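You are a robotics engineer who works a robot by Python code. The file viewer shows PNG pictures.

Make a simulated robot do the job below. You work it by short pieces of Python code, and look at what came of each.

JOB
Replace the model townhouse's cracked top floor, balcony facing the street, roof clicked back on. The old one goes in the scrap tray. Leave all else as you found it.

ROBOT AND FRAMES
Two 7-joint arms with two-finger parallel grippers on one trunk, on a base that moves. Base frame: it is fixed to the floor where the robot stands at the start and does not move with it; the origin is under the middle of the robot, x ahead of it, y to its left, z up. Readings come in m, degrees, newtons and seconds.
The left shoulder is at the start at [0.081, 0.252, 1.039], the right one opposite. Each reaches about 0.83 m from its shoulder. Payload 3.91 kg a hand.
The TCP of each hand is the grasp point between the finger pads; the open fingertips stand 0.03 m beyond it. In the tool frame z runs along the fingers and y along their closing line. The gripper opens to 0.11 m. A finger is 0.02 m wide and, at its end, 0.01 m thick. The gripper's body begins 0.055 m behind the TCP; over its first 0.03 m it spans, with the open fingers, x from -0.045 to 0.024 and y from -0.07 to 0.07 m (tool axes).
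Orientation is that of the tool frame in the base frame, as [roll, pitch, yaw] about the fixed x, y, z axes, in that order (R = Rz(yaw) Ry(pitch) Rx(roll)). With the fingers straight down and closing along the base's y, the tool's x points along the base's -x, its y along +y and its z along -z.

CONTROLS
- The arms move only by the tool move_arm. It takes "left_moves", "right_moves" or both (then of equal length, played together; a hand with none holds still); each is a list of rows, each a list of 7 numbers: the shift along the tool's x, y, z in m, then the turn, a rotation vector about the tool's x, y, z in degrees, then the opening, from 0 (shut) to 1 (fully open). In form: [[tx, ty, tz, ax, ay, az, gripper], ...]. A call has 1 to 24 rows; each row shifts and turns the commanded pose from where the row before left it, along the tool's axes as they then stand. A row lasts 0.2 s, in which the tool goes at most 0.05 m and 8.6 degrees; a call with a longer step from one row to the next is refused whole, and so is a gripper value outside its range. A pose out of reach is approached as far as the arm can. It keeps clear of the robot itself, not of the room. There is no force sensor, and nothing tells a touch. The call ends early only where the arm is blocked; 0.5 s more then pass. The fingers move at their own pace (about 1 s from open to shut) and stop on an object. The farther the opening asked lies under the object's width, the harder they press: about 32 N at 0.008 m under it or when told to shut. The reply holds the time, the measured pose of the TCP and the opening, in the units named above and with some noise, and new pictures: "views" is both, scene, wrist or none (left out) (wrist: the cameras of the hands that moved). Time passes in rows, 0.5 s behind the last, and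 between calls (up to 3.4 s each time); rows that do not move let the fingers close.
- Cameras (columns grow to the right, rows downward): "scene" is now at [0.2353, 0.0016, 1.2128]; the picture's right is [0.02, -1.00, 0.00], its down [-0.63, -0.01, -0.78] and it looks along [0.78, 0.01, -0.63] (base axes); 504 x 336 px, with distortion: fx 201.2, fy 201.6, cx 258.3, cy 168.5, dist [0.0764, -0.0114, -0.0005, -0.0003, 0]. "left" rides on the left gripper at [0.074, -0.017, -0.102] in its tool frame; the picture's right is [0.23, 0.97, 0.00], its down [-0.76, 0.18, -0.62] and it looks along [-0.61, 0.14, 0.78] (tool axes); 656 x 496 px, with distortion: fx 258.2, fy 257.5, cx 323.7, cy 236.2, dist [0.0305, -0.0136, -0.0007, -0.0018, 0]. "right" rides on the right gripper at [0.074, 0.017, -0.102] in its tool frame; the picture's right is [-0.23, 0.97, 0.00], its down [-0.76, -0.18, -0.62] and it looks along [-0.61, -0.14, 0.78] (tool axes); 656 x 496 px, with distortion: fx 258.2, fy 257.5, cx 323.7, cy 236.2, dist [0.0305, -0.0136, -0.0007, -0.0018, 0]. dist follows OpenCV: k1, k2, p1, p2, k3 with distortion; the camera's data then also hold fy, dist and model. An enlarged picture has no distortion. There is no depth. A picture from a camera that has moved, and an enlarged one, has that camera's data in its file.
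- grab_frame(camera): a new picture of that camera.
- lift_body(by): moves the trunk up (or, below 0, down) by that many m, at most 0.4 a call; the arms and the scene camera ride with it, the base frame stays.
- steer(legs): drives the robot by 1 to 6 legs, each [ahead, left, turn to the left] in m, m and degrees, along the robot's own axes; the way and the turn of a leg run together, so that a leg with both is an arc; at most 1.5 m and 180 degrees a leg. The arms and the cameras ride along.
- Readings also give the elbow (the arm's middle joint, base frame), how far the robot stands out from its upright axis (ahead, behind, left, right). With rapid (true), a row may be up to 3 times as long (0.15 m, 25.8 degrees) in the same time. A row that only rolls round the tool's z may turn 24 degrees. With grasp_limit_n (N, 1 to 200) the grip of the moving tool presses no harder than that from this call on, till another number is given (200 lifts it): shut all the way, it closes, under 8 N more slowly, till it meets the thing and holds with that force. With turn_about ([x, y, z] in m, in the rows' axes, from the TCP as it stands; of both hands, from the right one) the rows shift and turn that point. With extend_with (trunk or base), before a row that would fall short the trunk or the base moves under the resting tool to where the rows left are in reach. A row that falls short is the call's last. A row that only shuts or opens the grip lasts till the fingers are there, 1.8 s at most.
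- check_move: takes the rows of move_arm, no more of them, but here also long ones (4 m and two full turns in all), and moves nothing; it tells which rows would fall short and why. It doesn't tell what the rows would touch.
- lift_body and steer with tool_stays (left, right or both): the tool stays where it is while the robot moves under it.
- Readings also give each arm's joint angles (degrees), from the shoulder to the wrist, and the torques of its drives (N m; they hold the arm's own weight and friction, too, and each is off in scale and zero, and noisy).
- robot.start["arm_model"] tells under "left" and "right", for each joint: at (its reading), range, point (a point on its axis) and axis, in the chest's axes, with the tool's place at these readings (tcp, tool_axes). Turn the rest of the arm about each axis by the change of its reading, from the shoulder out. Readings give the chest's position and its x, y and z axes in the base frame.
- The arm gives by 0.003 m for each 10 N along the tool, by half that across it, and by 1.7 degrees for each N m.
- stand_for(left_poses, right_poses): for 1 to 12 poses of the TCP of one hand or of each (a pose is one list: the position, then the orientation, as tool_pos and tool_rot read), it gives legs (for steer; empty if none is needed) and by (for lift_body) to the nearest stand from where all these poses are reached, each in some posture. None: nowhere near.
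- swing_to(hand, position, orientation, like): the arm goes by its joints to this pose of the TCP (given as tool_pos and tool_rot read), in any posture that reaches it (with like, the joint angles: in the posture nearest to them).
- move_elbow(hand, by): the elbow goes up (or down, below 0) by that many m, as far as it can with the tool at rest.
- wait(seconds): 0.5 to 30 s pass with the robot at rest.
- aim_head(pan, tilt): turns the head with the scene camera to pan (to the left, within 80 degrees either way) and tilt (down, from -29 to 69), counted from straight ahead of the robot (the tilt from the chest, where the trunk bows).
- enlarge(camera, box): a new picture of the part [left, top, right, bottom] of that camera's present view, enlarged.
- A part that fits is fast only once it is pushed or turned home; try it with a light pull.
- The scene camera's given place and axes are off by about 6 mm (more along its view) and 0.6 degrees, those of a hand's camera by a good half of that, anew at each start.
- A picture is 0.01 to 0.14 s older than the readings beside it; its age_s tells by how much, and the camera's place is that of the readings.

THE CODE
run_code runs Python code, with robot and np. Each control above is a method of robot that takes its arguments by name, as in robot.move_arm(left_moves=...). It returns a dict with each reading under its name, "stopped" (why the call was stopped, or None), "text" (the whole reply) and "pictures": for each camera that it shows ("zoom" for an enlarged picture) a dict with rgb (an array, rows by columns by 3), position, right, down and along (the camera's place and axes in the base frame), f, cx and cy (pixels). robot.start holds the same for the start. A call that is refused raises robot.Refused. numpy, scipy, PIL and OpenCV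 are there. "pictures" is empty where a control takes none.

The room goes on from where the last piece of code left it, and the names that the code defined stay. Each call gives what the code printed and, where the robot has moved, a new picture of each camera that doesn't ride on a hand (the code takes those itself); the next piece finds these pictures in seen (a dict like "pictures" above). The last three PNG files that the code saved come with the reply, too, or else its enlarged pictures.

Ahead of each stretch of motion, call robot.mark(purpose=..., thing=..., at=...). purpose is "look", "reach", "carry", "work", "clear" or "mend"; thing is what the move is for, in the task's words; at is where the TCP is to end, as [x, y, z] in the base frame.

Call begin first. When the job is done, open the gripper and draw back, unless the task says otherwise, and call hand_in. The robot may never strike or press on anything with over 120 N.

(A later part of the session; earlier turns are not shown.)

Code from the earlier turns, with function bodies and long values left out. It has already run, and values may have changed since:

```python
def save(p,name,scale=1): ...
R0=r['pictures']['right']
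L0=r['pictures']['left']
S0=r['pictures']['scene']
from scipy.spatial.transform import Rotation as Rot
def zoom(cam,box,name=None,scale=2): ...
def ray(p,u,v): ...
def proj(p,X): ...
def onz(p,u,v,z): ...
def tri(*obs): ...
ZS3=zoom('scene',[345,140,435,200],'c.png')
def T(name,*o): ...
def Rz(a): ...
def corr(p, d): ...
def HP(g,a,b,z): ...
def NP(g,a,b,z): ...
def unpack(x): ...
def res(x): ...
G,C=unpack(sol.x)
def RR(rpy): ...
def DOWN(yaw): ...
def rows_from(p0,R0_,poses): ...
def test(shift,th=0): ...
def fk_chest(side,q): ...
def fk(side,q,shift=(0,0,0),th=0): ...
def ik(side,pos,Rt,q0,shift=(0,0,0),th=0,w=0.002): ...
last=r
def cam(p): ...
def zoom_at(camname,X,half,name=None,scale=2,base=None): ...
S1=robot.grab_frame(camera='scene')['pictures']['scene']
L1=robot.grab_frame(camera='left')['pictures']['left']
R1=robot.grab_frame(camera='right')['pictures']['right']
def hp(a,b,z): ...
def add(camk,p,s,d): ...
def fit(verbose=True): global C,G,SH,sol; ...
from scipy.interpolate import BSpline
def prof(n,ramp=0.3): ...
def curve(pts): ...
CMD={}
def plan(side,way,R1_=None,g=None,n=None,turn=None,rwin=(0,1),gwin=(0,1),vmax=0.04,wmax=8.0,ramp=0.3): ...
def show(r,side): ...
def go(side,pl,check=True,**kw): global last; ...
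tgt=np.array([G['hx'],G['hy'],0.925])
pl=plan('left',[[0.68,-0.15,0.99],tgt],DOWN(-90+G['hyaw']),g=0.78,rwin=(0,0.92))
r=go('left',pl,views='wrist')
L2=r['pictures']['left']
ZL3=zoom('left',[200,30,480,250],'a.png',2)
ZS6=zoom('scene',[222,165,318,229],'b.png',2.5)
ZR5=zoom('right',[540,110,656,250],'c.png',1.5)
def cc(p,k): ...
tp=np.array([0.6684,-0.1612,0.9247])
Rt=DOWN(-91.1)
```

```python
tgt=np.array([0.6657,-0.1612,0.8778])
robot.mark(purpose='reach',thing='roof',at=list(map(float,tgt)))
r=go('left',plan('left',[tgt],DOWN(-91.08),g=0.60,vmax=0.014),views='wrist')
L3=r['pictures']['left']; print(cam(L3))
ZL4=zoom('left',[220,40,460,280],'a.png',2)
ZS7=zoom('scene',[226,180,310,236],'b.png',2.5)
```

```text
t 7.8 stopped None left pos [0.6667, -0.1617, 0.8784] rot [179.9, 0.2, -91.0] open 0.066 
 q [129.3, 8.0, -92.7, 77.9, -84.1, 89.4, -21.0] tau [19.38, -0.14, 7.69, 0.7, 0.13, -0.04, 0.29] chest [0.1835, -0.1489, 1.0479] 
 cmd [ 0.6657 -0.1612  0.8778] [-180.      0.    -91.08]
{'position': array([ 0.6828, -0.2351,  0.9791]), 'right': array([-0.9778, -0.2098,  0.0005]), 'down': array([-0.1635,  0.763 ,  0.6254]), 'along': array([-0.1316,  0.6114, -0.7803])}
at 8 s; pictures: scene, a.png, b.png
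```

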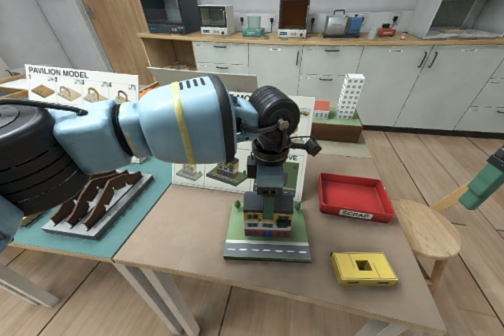

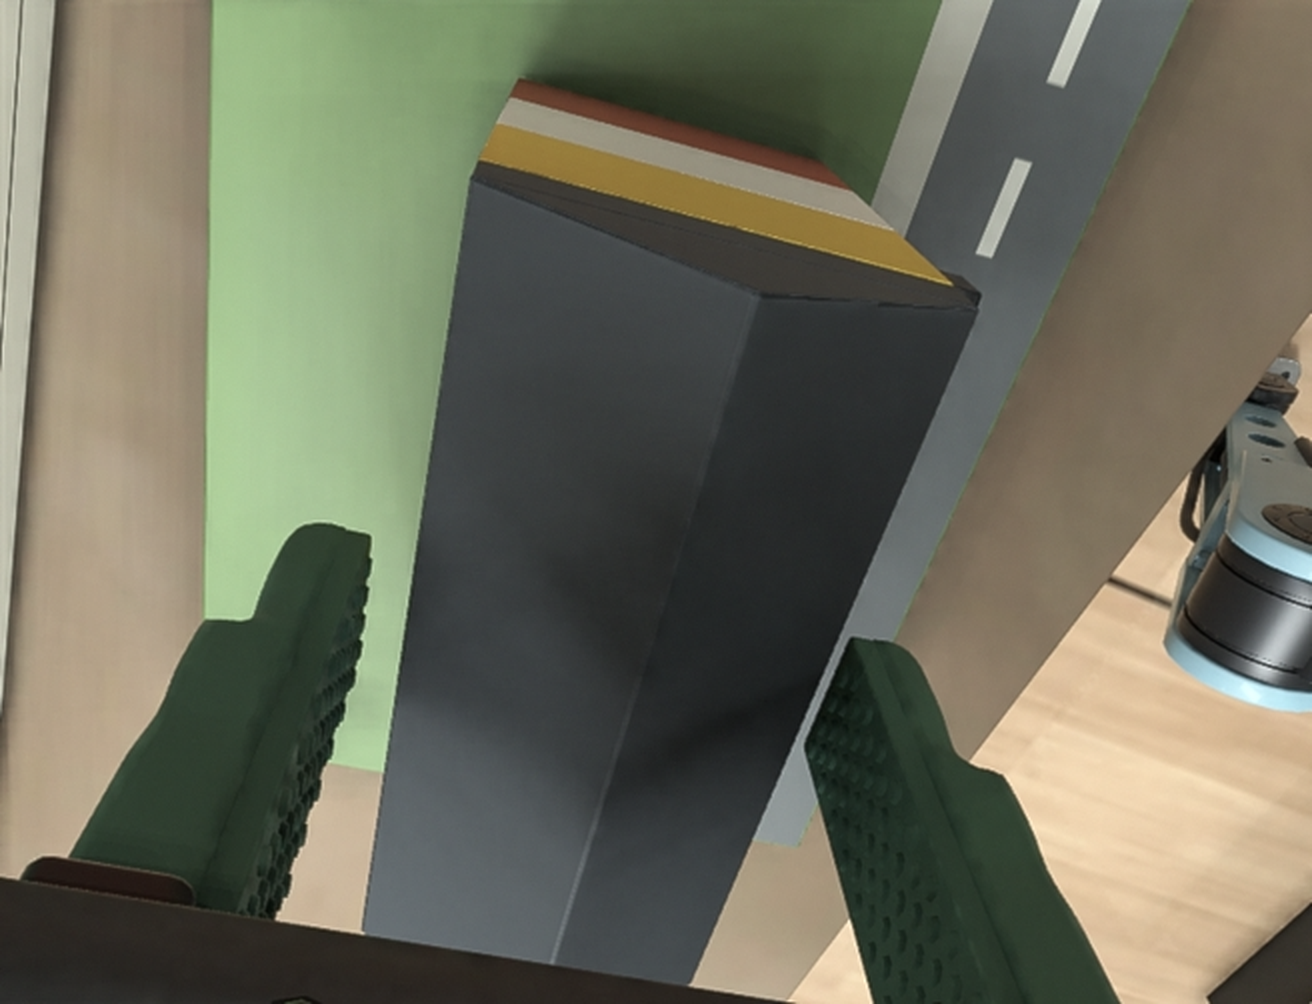

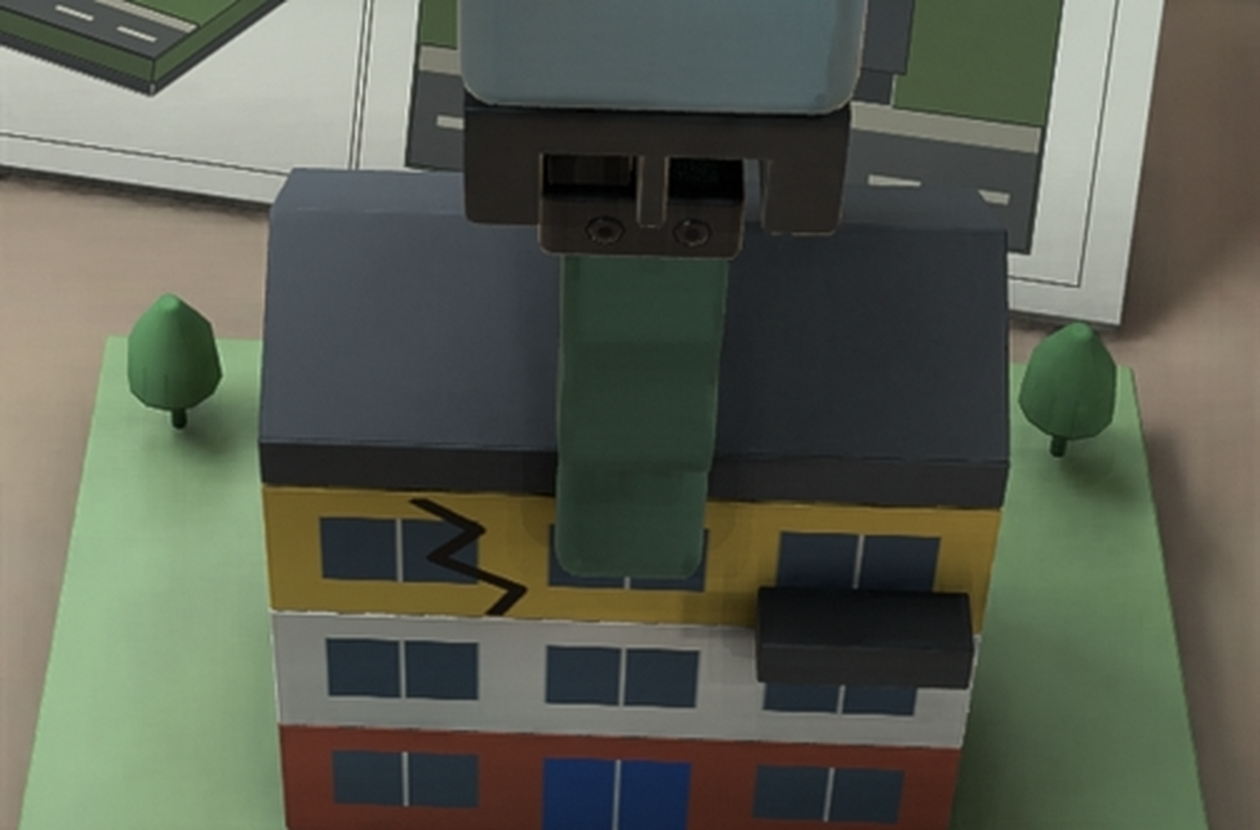

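```python
add('l',ZL4,2,{'baseRR':(519,78),'rwRR':(509,97),'wyRR':(496,124),'yrRR':(478,160),'eaveRR':(471,177),'baseFR':(821,161),'rwFR':(850,189),'wyFR':(893,230),'yrFR':(953,285),'eaveFR':(977,309),'ridgeR':(760,295),'plateFLtop':(797,847)})
add('s',ZS7,2.5,{'yrFL':(263,483),'yrFR':(1001,508),'eaveFL':(259,438),'eaveFR':(1009,464),'ridge':(272,208),'ridgeR':(1005,231),'eaveRL':(292,168),'wyFL':(272,609),'rwFL':(281,724),'rwFR':(963,748),'plateRL':(107,336),'plateRR':(1133,367)})
fit()
def toH(X): return Rz(-G['hyaw'])@(np.array(X)-np.array([G['hx'],G['hy'],G['zt']+G['tp']+3*G['H']]))
for z in (-0.001,0.001,0.003,0.005):
    zz=G['zt']+G['tp']+3*G['H']+z
    f=lambda p,k,s,u,v: (toH(onz(cc(p,k),(u+.5)/s-.5,(v+.5)/s-.5,zz))[:2]*1000).round(1)
    print(z,'front inner near',f(ZL4,'l',2,852,639),'far',f(ZL4,'l',2,805,748),'rear inner near',f(ZL4,'l',2,370,534),'| scene outer',f(ZS7,'s',2.5,575,575),f(ZS7,'s',2.5,685,579), 'front outer near',f(ZL4,'l',2,900,646))
# depth of tips from the change of opening
def ray_tool(p,s,u,v,yaw):
    o,w=ray(corr(p,C['l']),(u+.5)/s-.5,(v+.5)/s-.5); return DOWN(yaw).inv().apply(w)
for nm,a,b in (('front',(942,758),(852,639)),('rear',(260,612),(370,534))):
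    pa=dict(ZL3); 
    for k in ('right','down','along','position'): pa[k]=ZL4[k]
    wa=ray_tool(pa,2,*a,-91.08); wb=ray_tool(ZL4,2,*b,-91.08)
    print(nm,wa/wa[2],wb/wb[2],'depth',0.01005/abs(wa[1]/wa[2]-wb[1]/wb[2]))
print('cam over roof bottom',toH(cc(ZL4,'l')['position']))
```

```text
hx 0.6663±0.0005; hy -0.1612±0.0005; hyaw -1.0874±0.1073; zt 0.7391±0.0021; tp 0.0169±0.0002; L 0.1094±0.0002; W 0.0554±0.0001; H 0.0300±0.0001; he 0.0105±0.0001; hr 0.0304±0.0002; nx 0.5710±0.0008; ny -0.3639±0.0008; nyaw 2.5639±0.1146; pl 0.0995±0.0002; pf 0.0796±0.0002; pb 0.0790±0.0003; hl 0.0273±0.0001; hw 0.0213±0.0001
{'s': array([-0.0032,  0.0054,  0.0043, -0.0013, -0.0048, -0.0058]), 'r': array([ 0.0001, -0.0015, -0.0057,  0.0034, -0.0069,  0.0006]), 'l': array([-0.0024,  0.0005, -0.0043, -0.0029, -0.0003,  0.004 ])} rms 0.7788508781705786 max 3.018861543314504
-0.001 front inner near [-34.2  -7.9] far [-34.2  11.7] rear inner near [34.9 -8.5] | scene outer [-41.2   8. ] [-41.3  -8. ] front outer near [-41.4  -8.4]
0.001 front inner near [-33.4  -8.9] far [-33.4  10.4] rear inner near [34.7 -9.4] | scene outer [-42.7   8. ] [-42.8  -7.9] front outer near [-40.5  -9.4]
0.003 front inner near [-32.6  -9.9] far [-32.6   9.1] rear inner near [ 34.4 -10.4] | scene outer [-44.2   8. ] [-44.3  -7.8] front outer near [-39.5 -10.3]
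0.005 front inner near [-31.8 -10.9] far [-31.8   7.9] rear inner near [ 34.2 -11.4] | scene outer [-45.8   8. ] [-45.8  -7.7] front outer near [-38.6 -11.3]
front [-0.4889  0.4723  1.    ] [-0.4895  0.3989  1.    ] depth 0.13690245566632164
rear [-0.4861 -0.1752  1.    ] [-0.4854 -0.1022  1.    ] depth 0.13750899488079937
cam over roof bottom [ 0.0209 -0.0754  0.1367]
at 8 s; pictures: none, as the robot has not moved
```

```python
tgt=np.array([0.6652,-0.1612,0.8788]); Rr=DOWN(-91.08)
robot.mark(purpose='reach',thing='roof',at=list(map(float,tgt)))
poses=[(tgt,Rr,0.55),(tgt,Rr,0.40),(tgt,Rr,0.40)]
r=go('left',(rows_from(*CMD['left'][:2],poses),poses),views='wrist')
ROOF_GRASP=(tgt.copy(),Rr); ROOF_READ=r
ZL5=zoom('left',[220,40,460,280],'a.png',2)
ZS8=zoom('scene',[208,185,328,265],'b.png',2.5)
```

```text
t 8.7 stopped None left pos [0.665, -0.16, 0.8783] rot [179.9, 0.2, -91.0] open 0.0551 
 q [129.4, 8.0, -92.7, 78.2, -84.0, 89.5, -20.8] tau [19.59, 0.46, 8.47, -0.04, 0.15, -0.02, 0.27] chest [0.1835, -0.1489, 1.0479] 
 cmd [ 0.6652 -0.1612  0.8788] [180.     0.   -91.08]
at 9 s; pictures: scene, a.png, b.png
```

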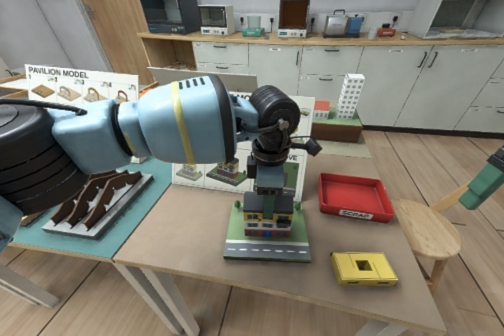

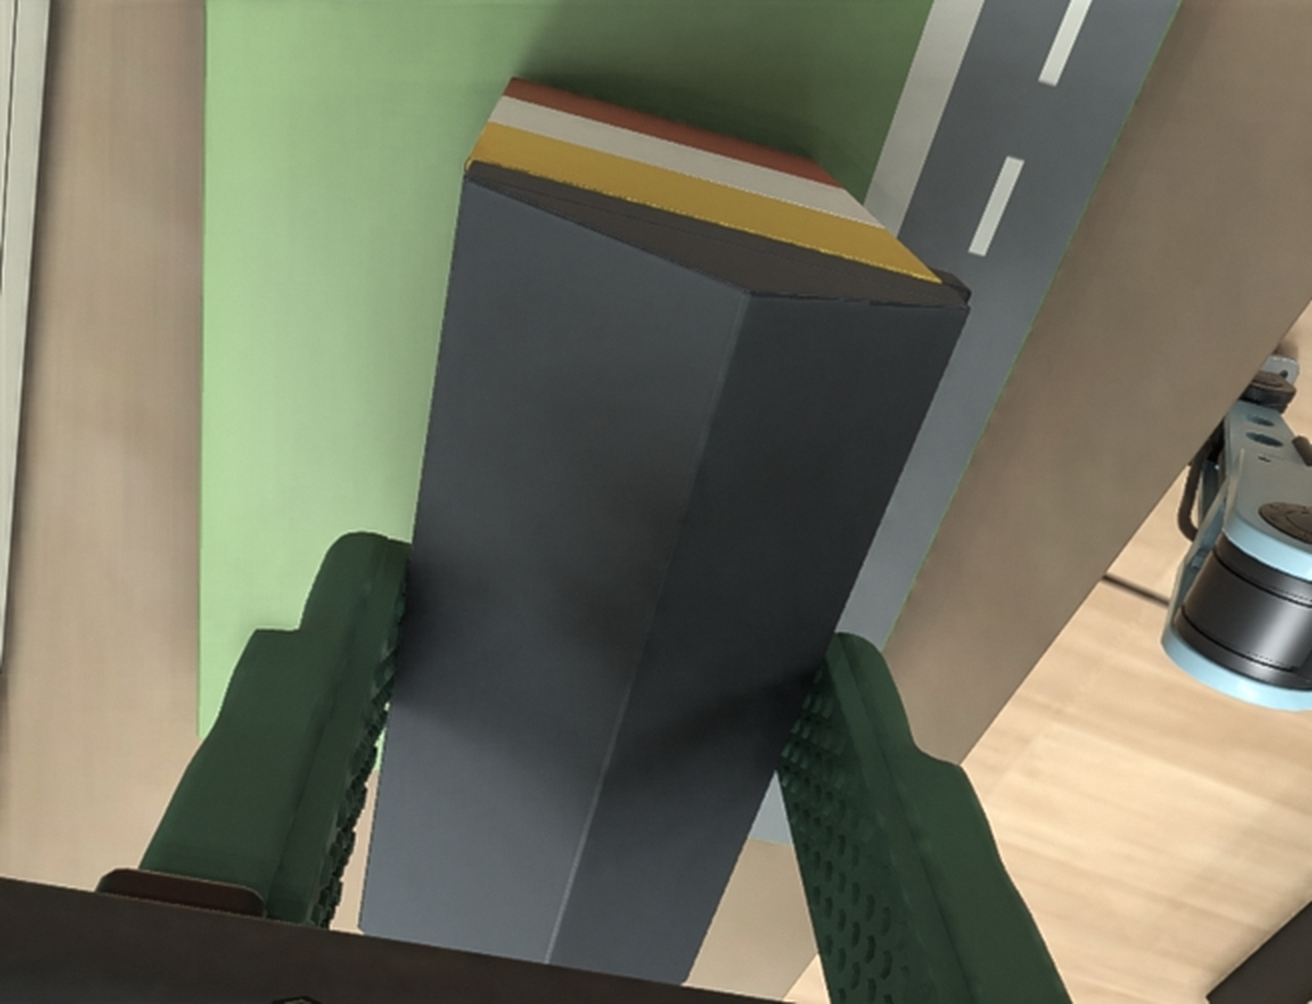

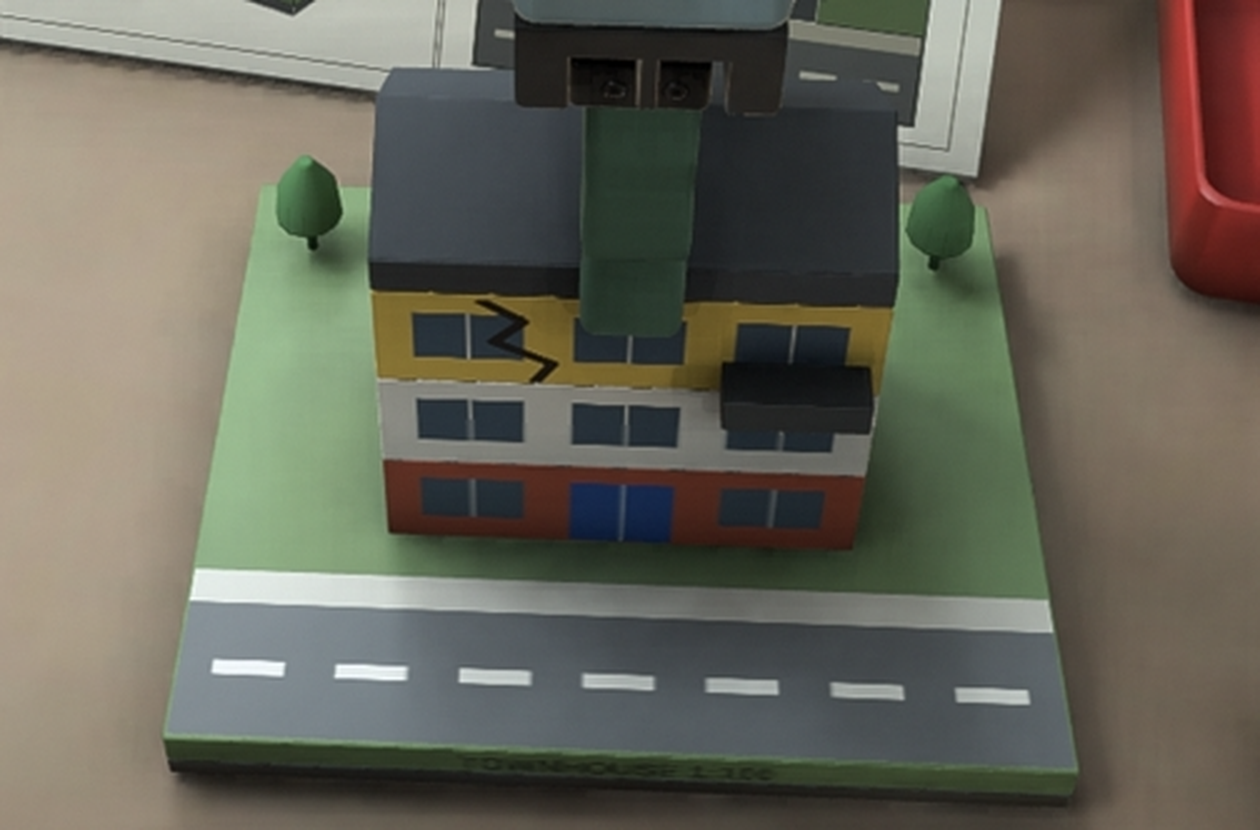

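```python
tgt=ROOF_GRASP[0]+[0,0,0.015]
robot.mark(purpose='work',thing='roof',at=list(map(float,tgt)))
r=go('left',plan('left',[tgt],n=5),views='wrist')
ZL6=zoom('left',[220,40,460,280],'a.png',2)
ZS9=zoom('scene',[208,185,328,265],'b.png',2.5)
```

```text
t 10.0 stopped None left pos [0.6655, -0.1621, 0.8945] rot [179.9, 0.2, -91.0] open 0.0551 
 q [130.6, 7.8, -91.7, 77.5, -83.1, 90.9, -21.1] tau [19.52, -0.17, 7.77, -0.3, 0.03, 0.16, 0.24] chest [0.1835, -0.1489, 1.0479] 
 cmd [ 0.6652 -0.1612  0.8938] [180.     0.   -91.08]
at 10 s; pictures: scene, a.png, b.png
```

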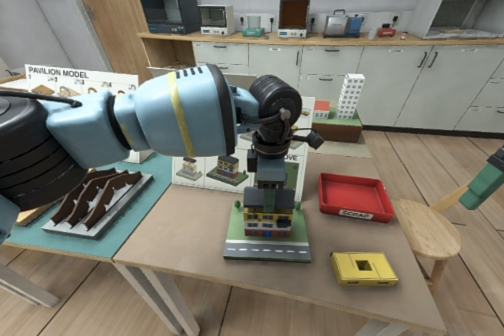

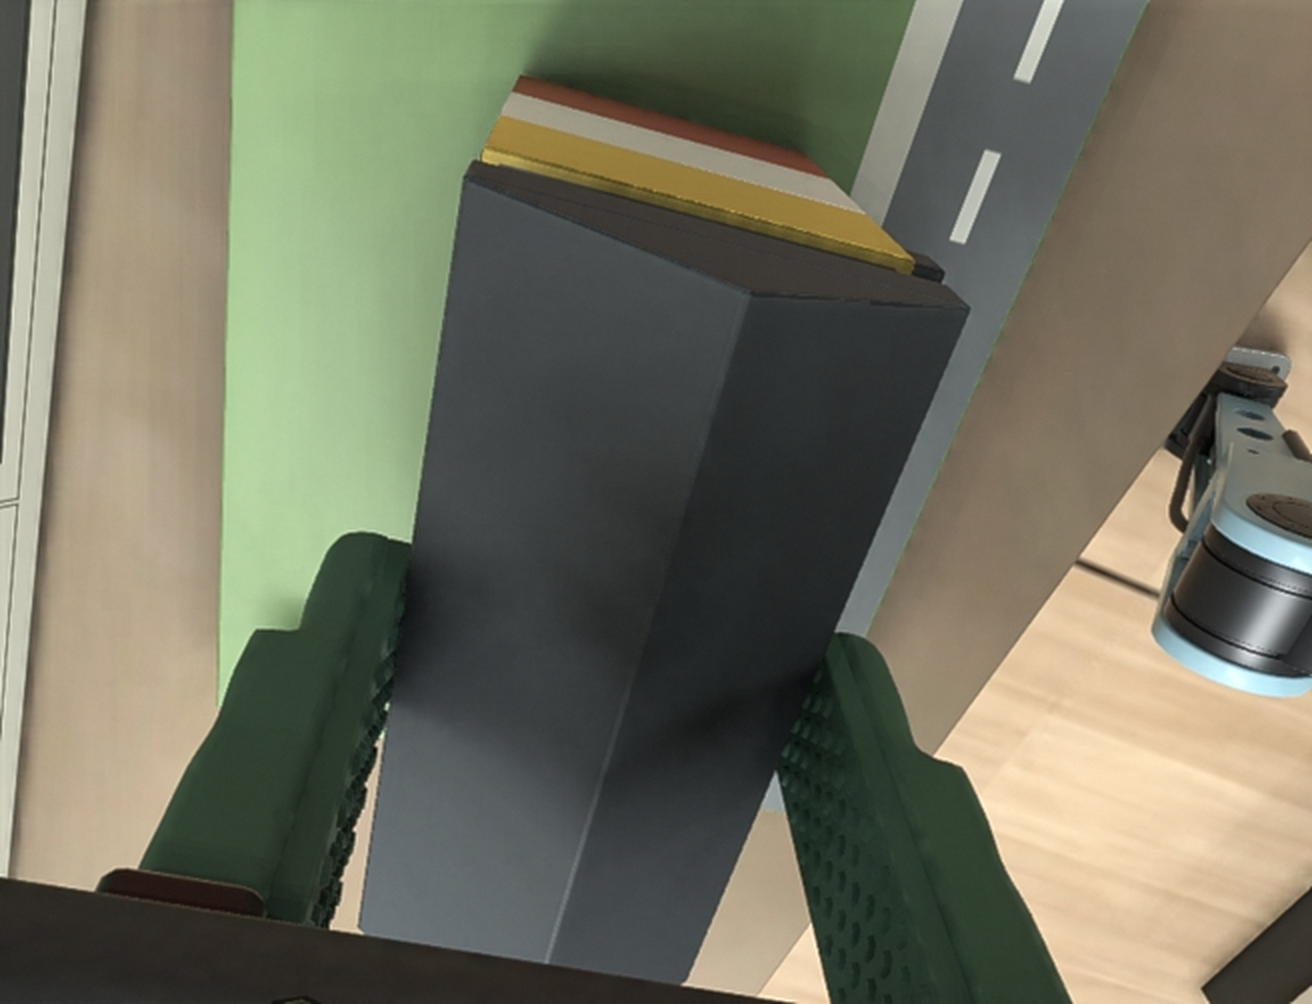

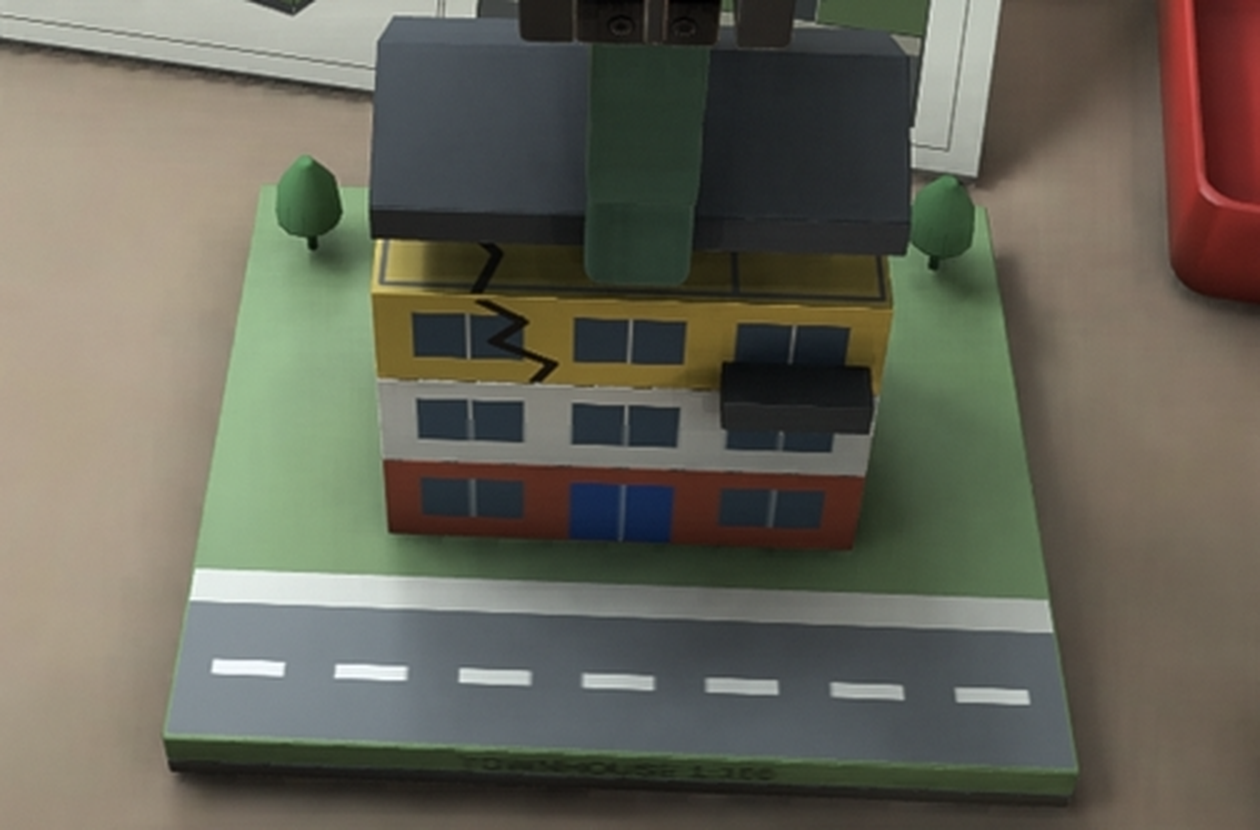

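```python
p=CMD['left'][0]; PARK=np.array([0.66,0.07,0.94])
robot.mark(purpose='carry',thing='roof',at=list(map(float,PARK)))
r=go('left',plan('left',[[p[0],p[1],0.94],PARK],vmax=0.035),views='none')
ZS10=zoom('scene',[226,180,310,236],'a.png',2.5)
ZR6=zoom('right',[546,90,656,200],'b.png',1.5)
print(r['text'])
```

```text
t 12.3 stopped None left pos [0.6607, 0.0712, 0.94] rot [179.9, 0.2, -91.1] open 0.0551 
 q [134.1, 42.4, -88.8, 96.8, -81.4, 97.3, -35.8] tau [17.14, -1.03, 8.25, 0.39, 0.07, 0.08, 0.27] chest [0.1836, -0.149, 1.0477] 
 cmd [0.66 0.07 0.94] [180.     0.   -91.08]
time: 12.3
left_tool_pos: [0.6607, 0.0712, 0.94]
left_tool_rot: [179.9, 0.2, -91.1]
left_opening: 0.0551
left_joint angles: [134.1, 42.4, -88.8, 96.8, -81.4, 97.3, -35.8]
left_joint torques: [17.14, -1.03, 8.25, 0.39, 0.07, 0.08, 0.27]
left_elbow: [0.4603, 0.3031, 1.0837]
right_tool_pos: [0.5759, -0.5153, 0.99]
right_tool_rot: [-180.0, -0.1, 179.7]
right_opening: 0.1099
right_joint angles: [6.2, 123.1, 35.3, 109.7, 118.4, -83.5, 35.7]
right_joint torques: [12.73, 9.75, 8.35, -3.3, 0.13, -0.03, -0.08]
right_elbow: [0.3096, -0.6729, 1.2022]
left joints allow a turn about the tool's z of: [130.0, -210.0]
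trunk travel left (down, up): [-0.3, 0.214]
robot x, y, heading: [0.1196, -0.1468, -0.3]
stands out: [0.597, 0.316, 0.522, 0.602]
chest position: [0.1836, -0.149, 1.0477]
chest axes: [[0.832, -0.0031, -0.5547], [0.0038, 1.0, 0.0001], [0.5547, -0.0021, 0.832]]
head pan, tilt: [1.0, 39.1]
at 12 s; pictures: scene, a.png, b.png
```

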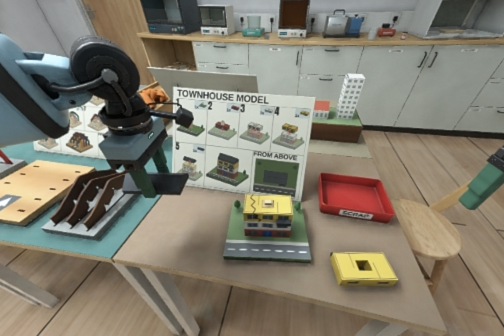

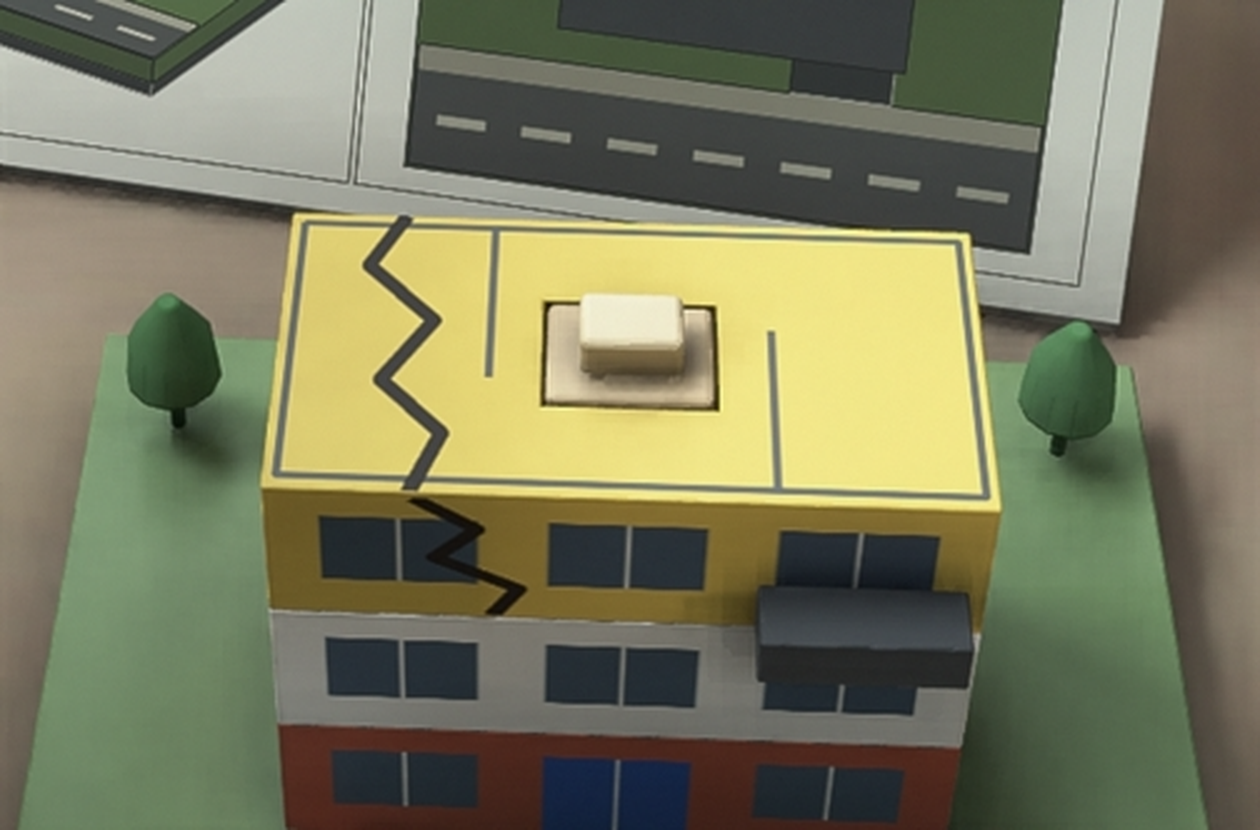

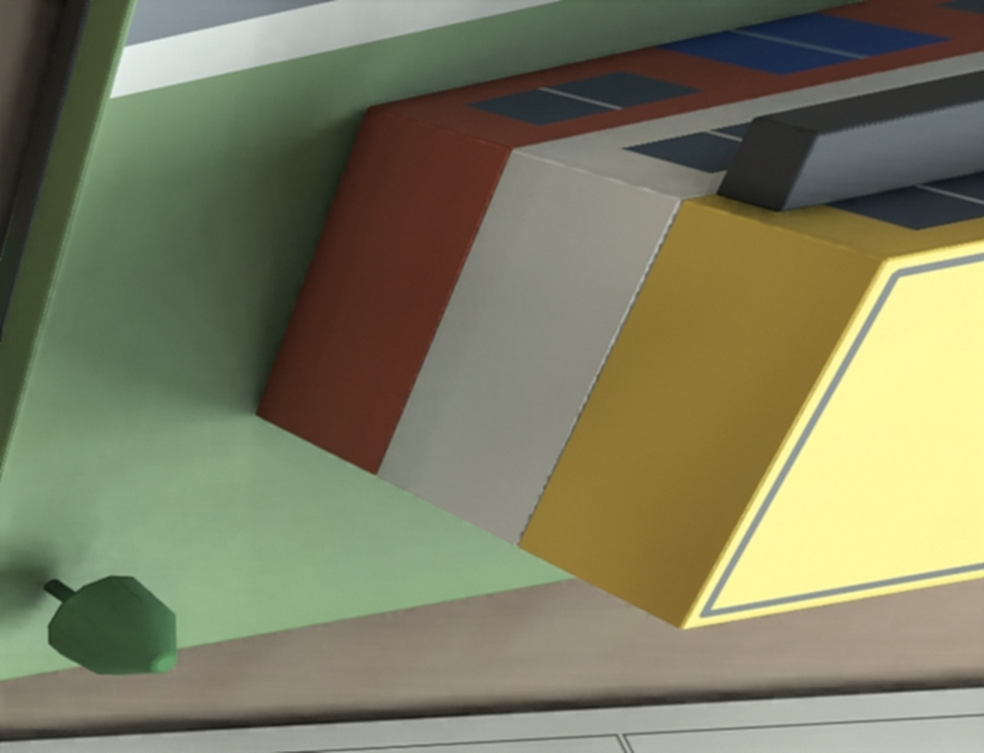

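```python
sh=(0.1196,-0.1485,0)
tgt=np.array([0.666,-0.1612,0.96])
q1,e,m=ik('right',tgt,DOWN(-91.08),[135,13,-95,85,100,-88,-18],sh); print(q1,e,m)
q0=np.array(last['right_joint angles'])
for t in np.linspace(0,1,11):
    p,R,P=fk('right',q0+(q1-q0)*t,sh); print(round(t,1),p.round(3),'tip',(p+0.03*R[:,2]).round(3))
robot.mark(purpose='reach',thing='cracked top floor',at=list(map(float,tgt)))
try:
    r=robot.swing_to(hand='right',position=list(map(float,tgt)),orientation=[180,0,-91.08],like=list(map(float,q1))); last=r
    print(r['text']); CMD['right']=(tgt,DOWN(-91.08),1.0)
    R2=robot.grab_frame(camera='right')['pictures']['right']; save(R2,'a.png',1.5)
except robot.Refused as e: print('refused',e)
```

```text
[141.0746  10.6556 -96.0045  78.1703 107.3287 -90.9507 -22.1681] 5.411054351785489e-05 24.049330960150655
0.0 [ 0.577 -0.512  0.992] tip [ 0.577 -0.512  0.962]
0.1 [ 0.565 -0.584  0.989] tip [ 0.567 -0.58   0.959]
0.2 [ 0.555 -0.623  0.961] tip [ 0.558 -0.615  0.932]
0.3 [ 0.561 -0.624  0.92 ] tip [ 0.565 -0.611  0.893]
0.4 [ 0.585 -0.586  0.883] tip [ 0.588 -0.569  0.859]
0.5 [ 0.618 -0.519  0.864] tip [ 0.619 -0.498  0.842]
0.6 [ 0.649 -0.432  0.866] tip [ 0.647 -0.411  0.845]
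0.7 [ 0.666 -0.341  0.885] tip [ 0.661 -0.322  0.862]
0.8 [ 0.67 -0.26  0.91] tip [ 0.663 -0.246  0.884]
0.9 [ 0.666 -0.199  0.934] tip [ 0.661 -0.191  0.906]
1.0 [ 0.666 -0.161  0.96 ] tip [ 0.666 -0.161  0.93 ]
time: 17.9
left_tool_pos: [0.6608, 0.071, 0.9402]
left_tool_rot: [179.9, 0.2, -91.0]
left_opening: 0.0551
left_joint angles: [133.7, 42.4, -89.0, 96.8, -81.6, 97.0, -35.8]
left_joint torques: [18.12, -0.66, 8.12, 0.51, 0.05, 0.02, 0.26]
left_elbow: [0.4607, 0.3046, 1.092]
right_tool_pos: [0.6674, -0.1607, 0.9603]
right_tool_rot: [-179.9, -0.1, -90.8]
right_opening: 0.1099
right_joint angles: [138.3, 10.2, -92.3, 77.5, 104.0, -93.5, -22.0]
right_joint torques: [21.45, 1.3, 8.43, -1.3, 0.01, -0.1, -0.05]
right_elbow: [0.523, -0.43, 1.1233]
trunk travel left (down, up): [-0.3, 0.214]
robot x, y, heading: [0.1196, -0.1468, -0.3]
stands out: [0.617, 0.315, 0.522, 0.346]
chest position: [0.1819, -0.1493, 1.0519]
chest axes: [[0.8337, -0.0031, -0.5522], [0.0037, 1.0, 0.0], [0.5522, -0.002, 0.8337]]
head pan, tilt: [1.0, 39.1]
at 18 s; pictures: scene, a.png
```

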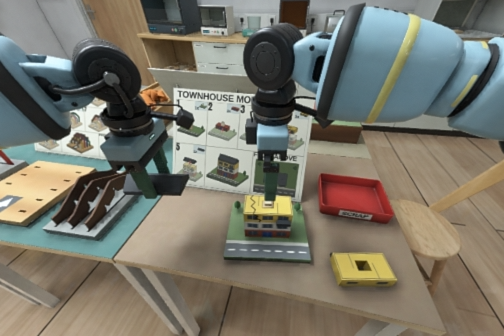

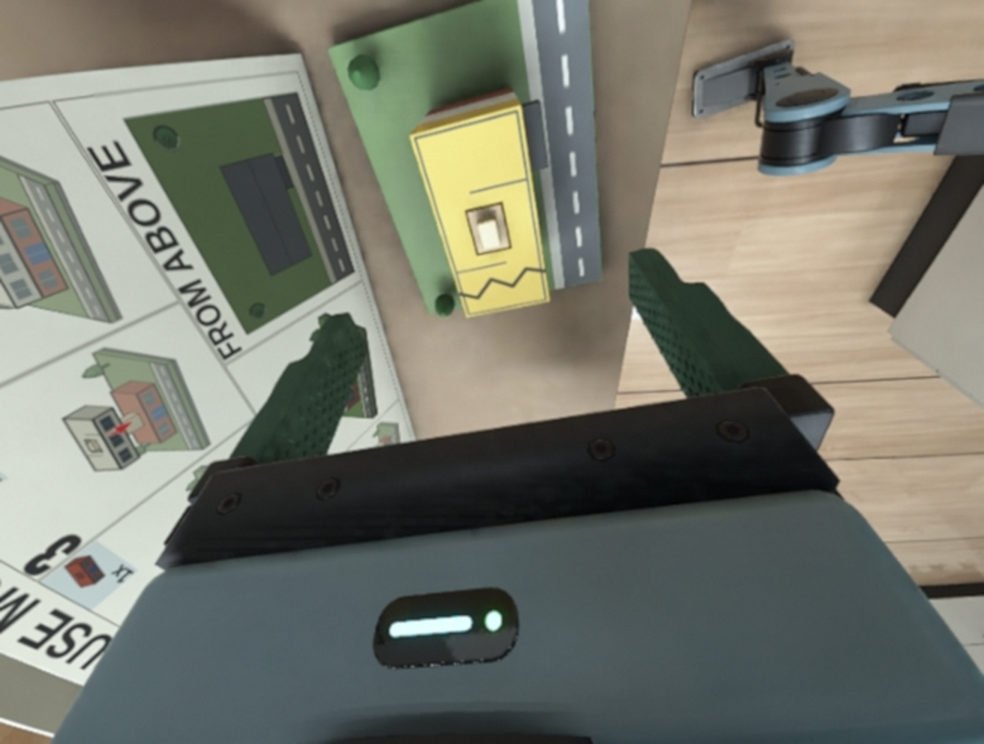

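```python
ZR7=zoom('right',[210,20,420,220],'a.png',2); print(cam(ZR7))
ZS11=zoom('scene',[310,165,400,230],'b.png',2)
```

```text
{'position': array([ 0.6483, -0.2339,  1.0625]), 'right': array([-0.9708,  0.2401, -0.0015]), 'down': array([0.1869, 0.7595, 0.623 ]), 'along': array([ 0.1506,  0.6045, -0.7822])}
at 18 s; pictures: a.png, b.png
```

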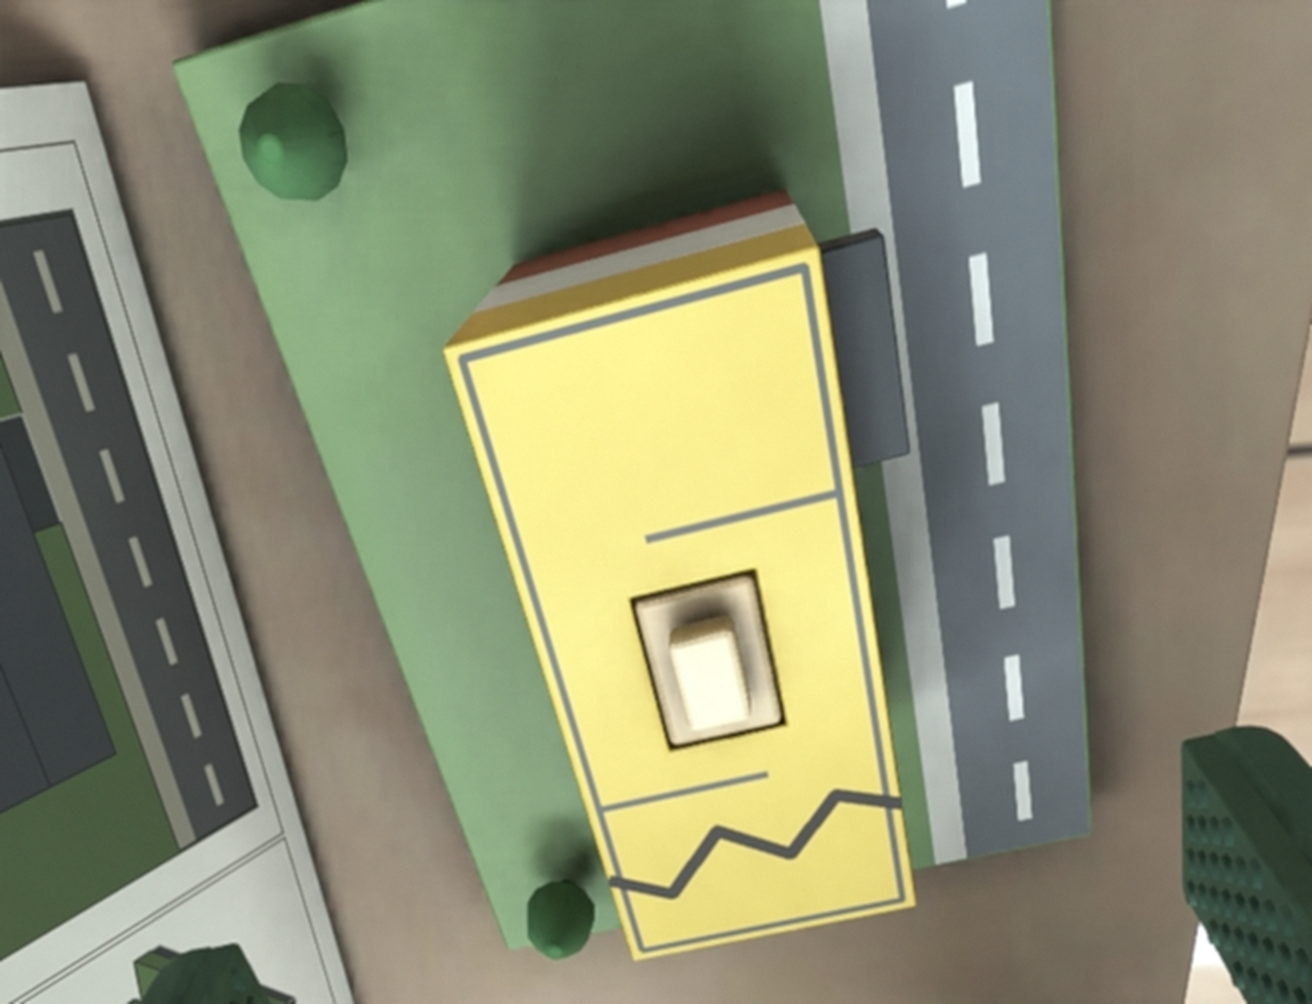

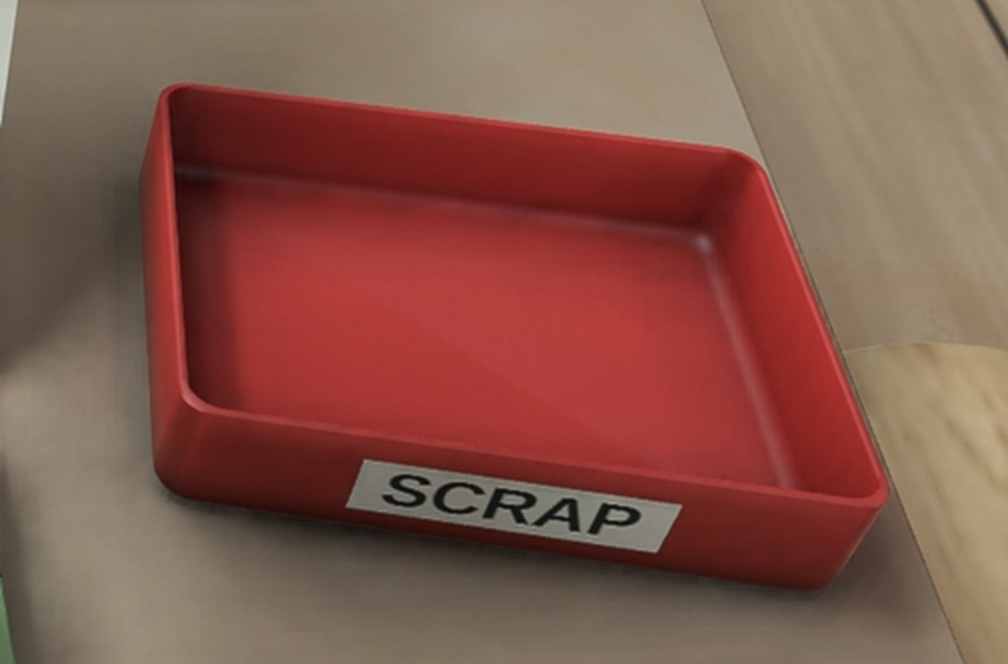

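```python
add('r',ZR7,2,{'yrRR':(444,349),'yrFR':(819,247),'yrFL':(916,906),'yrRL':(635,960),'baseRR':(513,266),'baseFR':(787,192),'plateRR':(174,64),'plateRL':(508,949),'plateFLtop':(1091,833)})
add('s',ZS10,2.5,{'yrFL':(262,486),'yrFR':(1001,511),'yrRL':(294,212),'yrRR':(970,233)})
fit()
A=corr(ZS3,C['s']); B=corr(ZS11,C['s'])
tr=[]
for n,a,b in [('FL',(226,408),(184,409)),('FR',(912,487),(897,507)),('BR',(730,196),(755,151)),('BL',(150,136),(160,80)),('labTL',(399,455),(364,459)),('labBR',(674,545),(659,553))]:
    X,e=tri((A,a[0]/2,a[1]/2),(B,b[0]/2,b[1]/2)); print(n,X,e,onz(B,b[0]/2,b[1]/2,G['zt']+0.037)); tr.append(onz(B,b[0]/2,b[1]/2,G['zt']+0.037))
TRAY=np.mean(tr[:4],0); d=tr[0]-tr[1]; print(TRAY,np.degrees(np.arctan2(d[1],d[0])),np.linalg.norm(d),np.linalg.norm(tr[3]-tr[0]))
print('bottom front',onz(B,400/2,528/2,G['zt']),'inner floor back',[onz(B,400/2,200/2,G['zt']+z) for z in (0.002,0.004)])
# fingertip corners of the right hand in tool axes
tpR=np.array(last['right_tool_pos']); 
for uv in ((1183,742),(1186,893)):
    print(RR(last['right_tool_rot']).inv().apply(onz(cc(ZR7,'r'),uv[0]/2,uv[1]/2,tpR[2]-0.03)-tpR))
```

```text
hx 0.6658±0.0003; hy -0.1607±0.0003; hyaw -1.2174±0.0811; zt 0.7396±0.0023; tp 0.0171±0.0002; L 0.1094±0.0002; W 0.0554±0.0001; H 0.0300±0.0001; he 0.0105±0.0001; hr 0.0304±0.0002; nx 0.5701±0.0005; ny -0.3634±0.0005; nyaw 2.4310±0.0922; pl 0.0995±0.0002; pf 0.0796±0.0002; pb 0.0792±0.0002; hl 0.0273±0.0001; hw 0.0213±0.0001
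{'s': array([-0.0044,  0.0052,  0.0036, -0.0011, -0.0031, -0.0042]), 'r': array([-0.0001, -0.0029, -0.0066,  0.0022, -0.0059,  0.0036]), 'l': array([-0.0019,  0.0012, -0.0047, -0.0029, -0.0016,  0.0058])} rms 0.7776201284797929 max 3.0445323355853304
FL [ 0.7282 -0.3137  0.7764] [0.1, 0.1] [ 0.7279 -0.3137  0.7766]
FR [ 0.6973 -0.4883  0.7785] [0.2, 0.2] [ 0.6987 -0.49    0.7766]
BR [ 0.8311 -0.51    0.7801] [0.1, 0.1] [ 0.8351 -0.513   0.7766]
BL [ 0.8577 -0.3344  0.7824] [0.5, 0.5] [ 0.8653 -0.3368  0.7766]
labTL [ 0.7181 -0.3612  0.7687] [0.1, 0.1] [ 0.7117 -0.3573  0.7766]
labBR [ 0.7059 -0.4422  0.7466] [0.1, 0.1] [ 0.683  -0.4229  0.7766]
[ 0.7817 -0.4134  0.7766] 80.5881721476767 0.17868222390056582 0.13929675612861714
bottom front [ 0.7182 -0.3785  0.7396] inner floor back [array([ 0.848 , -0.4173,  0.7416]), array([ 0.8459, -0.4162,  0.7436])]
[0.0102 0.0564 0.0299]
[-0.0091  0.0566  0.0299]
at 18 s; pictures: none, as the robot has not moved
```

```python
CMD['right']=(np.array([0.6665,-0.161,0.9602]),DOWN(-90.9),1.0)
tgt=np.array([0.6662,-0.1607,0.8547])
robot.mark(purpose='reach',thing='cracked top floor',at=list(map(float,tgt)))
r=go('right',plan('right',[tgt],DOWN(-91.2),g=0.61,vmax=0.022),views='wrist')
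ZR8=zoom('right',[200,40,440,280],'a.png',2); print(cam(ZR8))
ZS12=zoom('scene',[226,180,310,236],'b.png',2.5)
```

```text
t 19.6 stopped None right pos [0.665, -0.1611, 0.8543] rot [-179.9, -0.2, -91.3] open 0.0671 
 q [130.4, 10.6, -99.0, 81.0, 97.8, -83.7, -19.4] tau [21.82, 0.34, 8.86, -1.27, 0.08, -0.04, -0.12] chest [0.183, -0.1495, 1.051] 
 cmd [ 0.6662 -0.1607  0.8547] [180.    0.  -91.2]
{'position': array([ 0.6482, -0.2327,  0.9558]), 'right': array([-0.9683,  0.2501, -0.0005]), 'down': array([0.1958, 0.7594, 0.6205]), 'along': array([ 0.1555,  0.6007, -0.7842])}
at 20 s; pictures: scene, a.png, b.png
```

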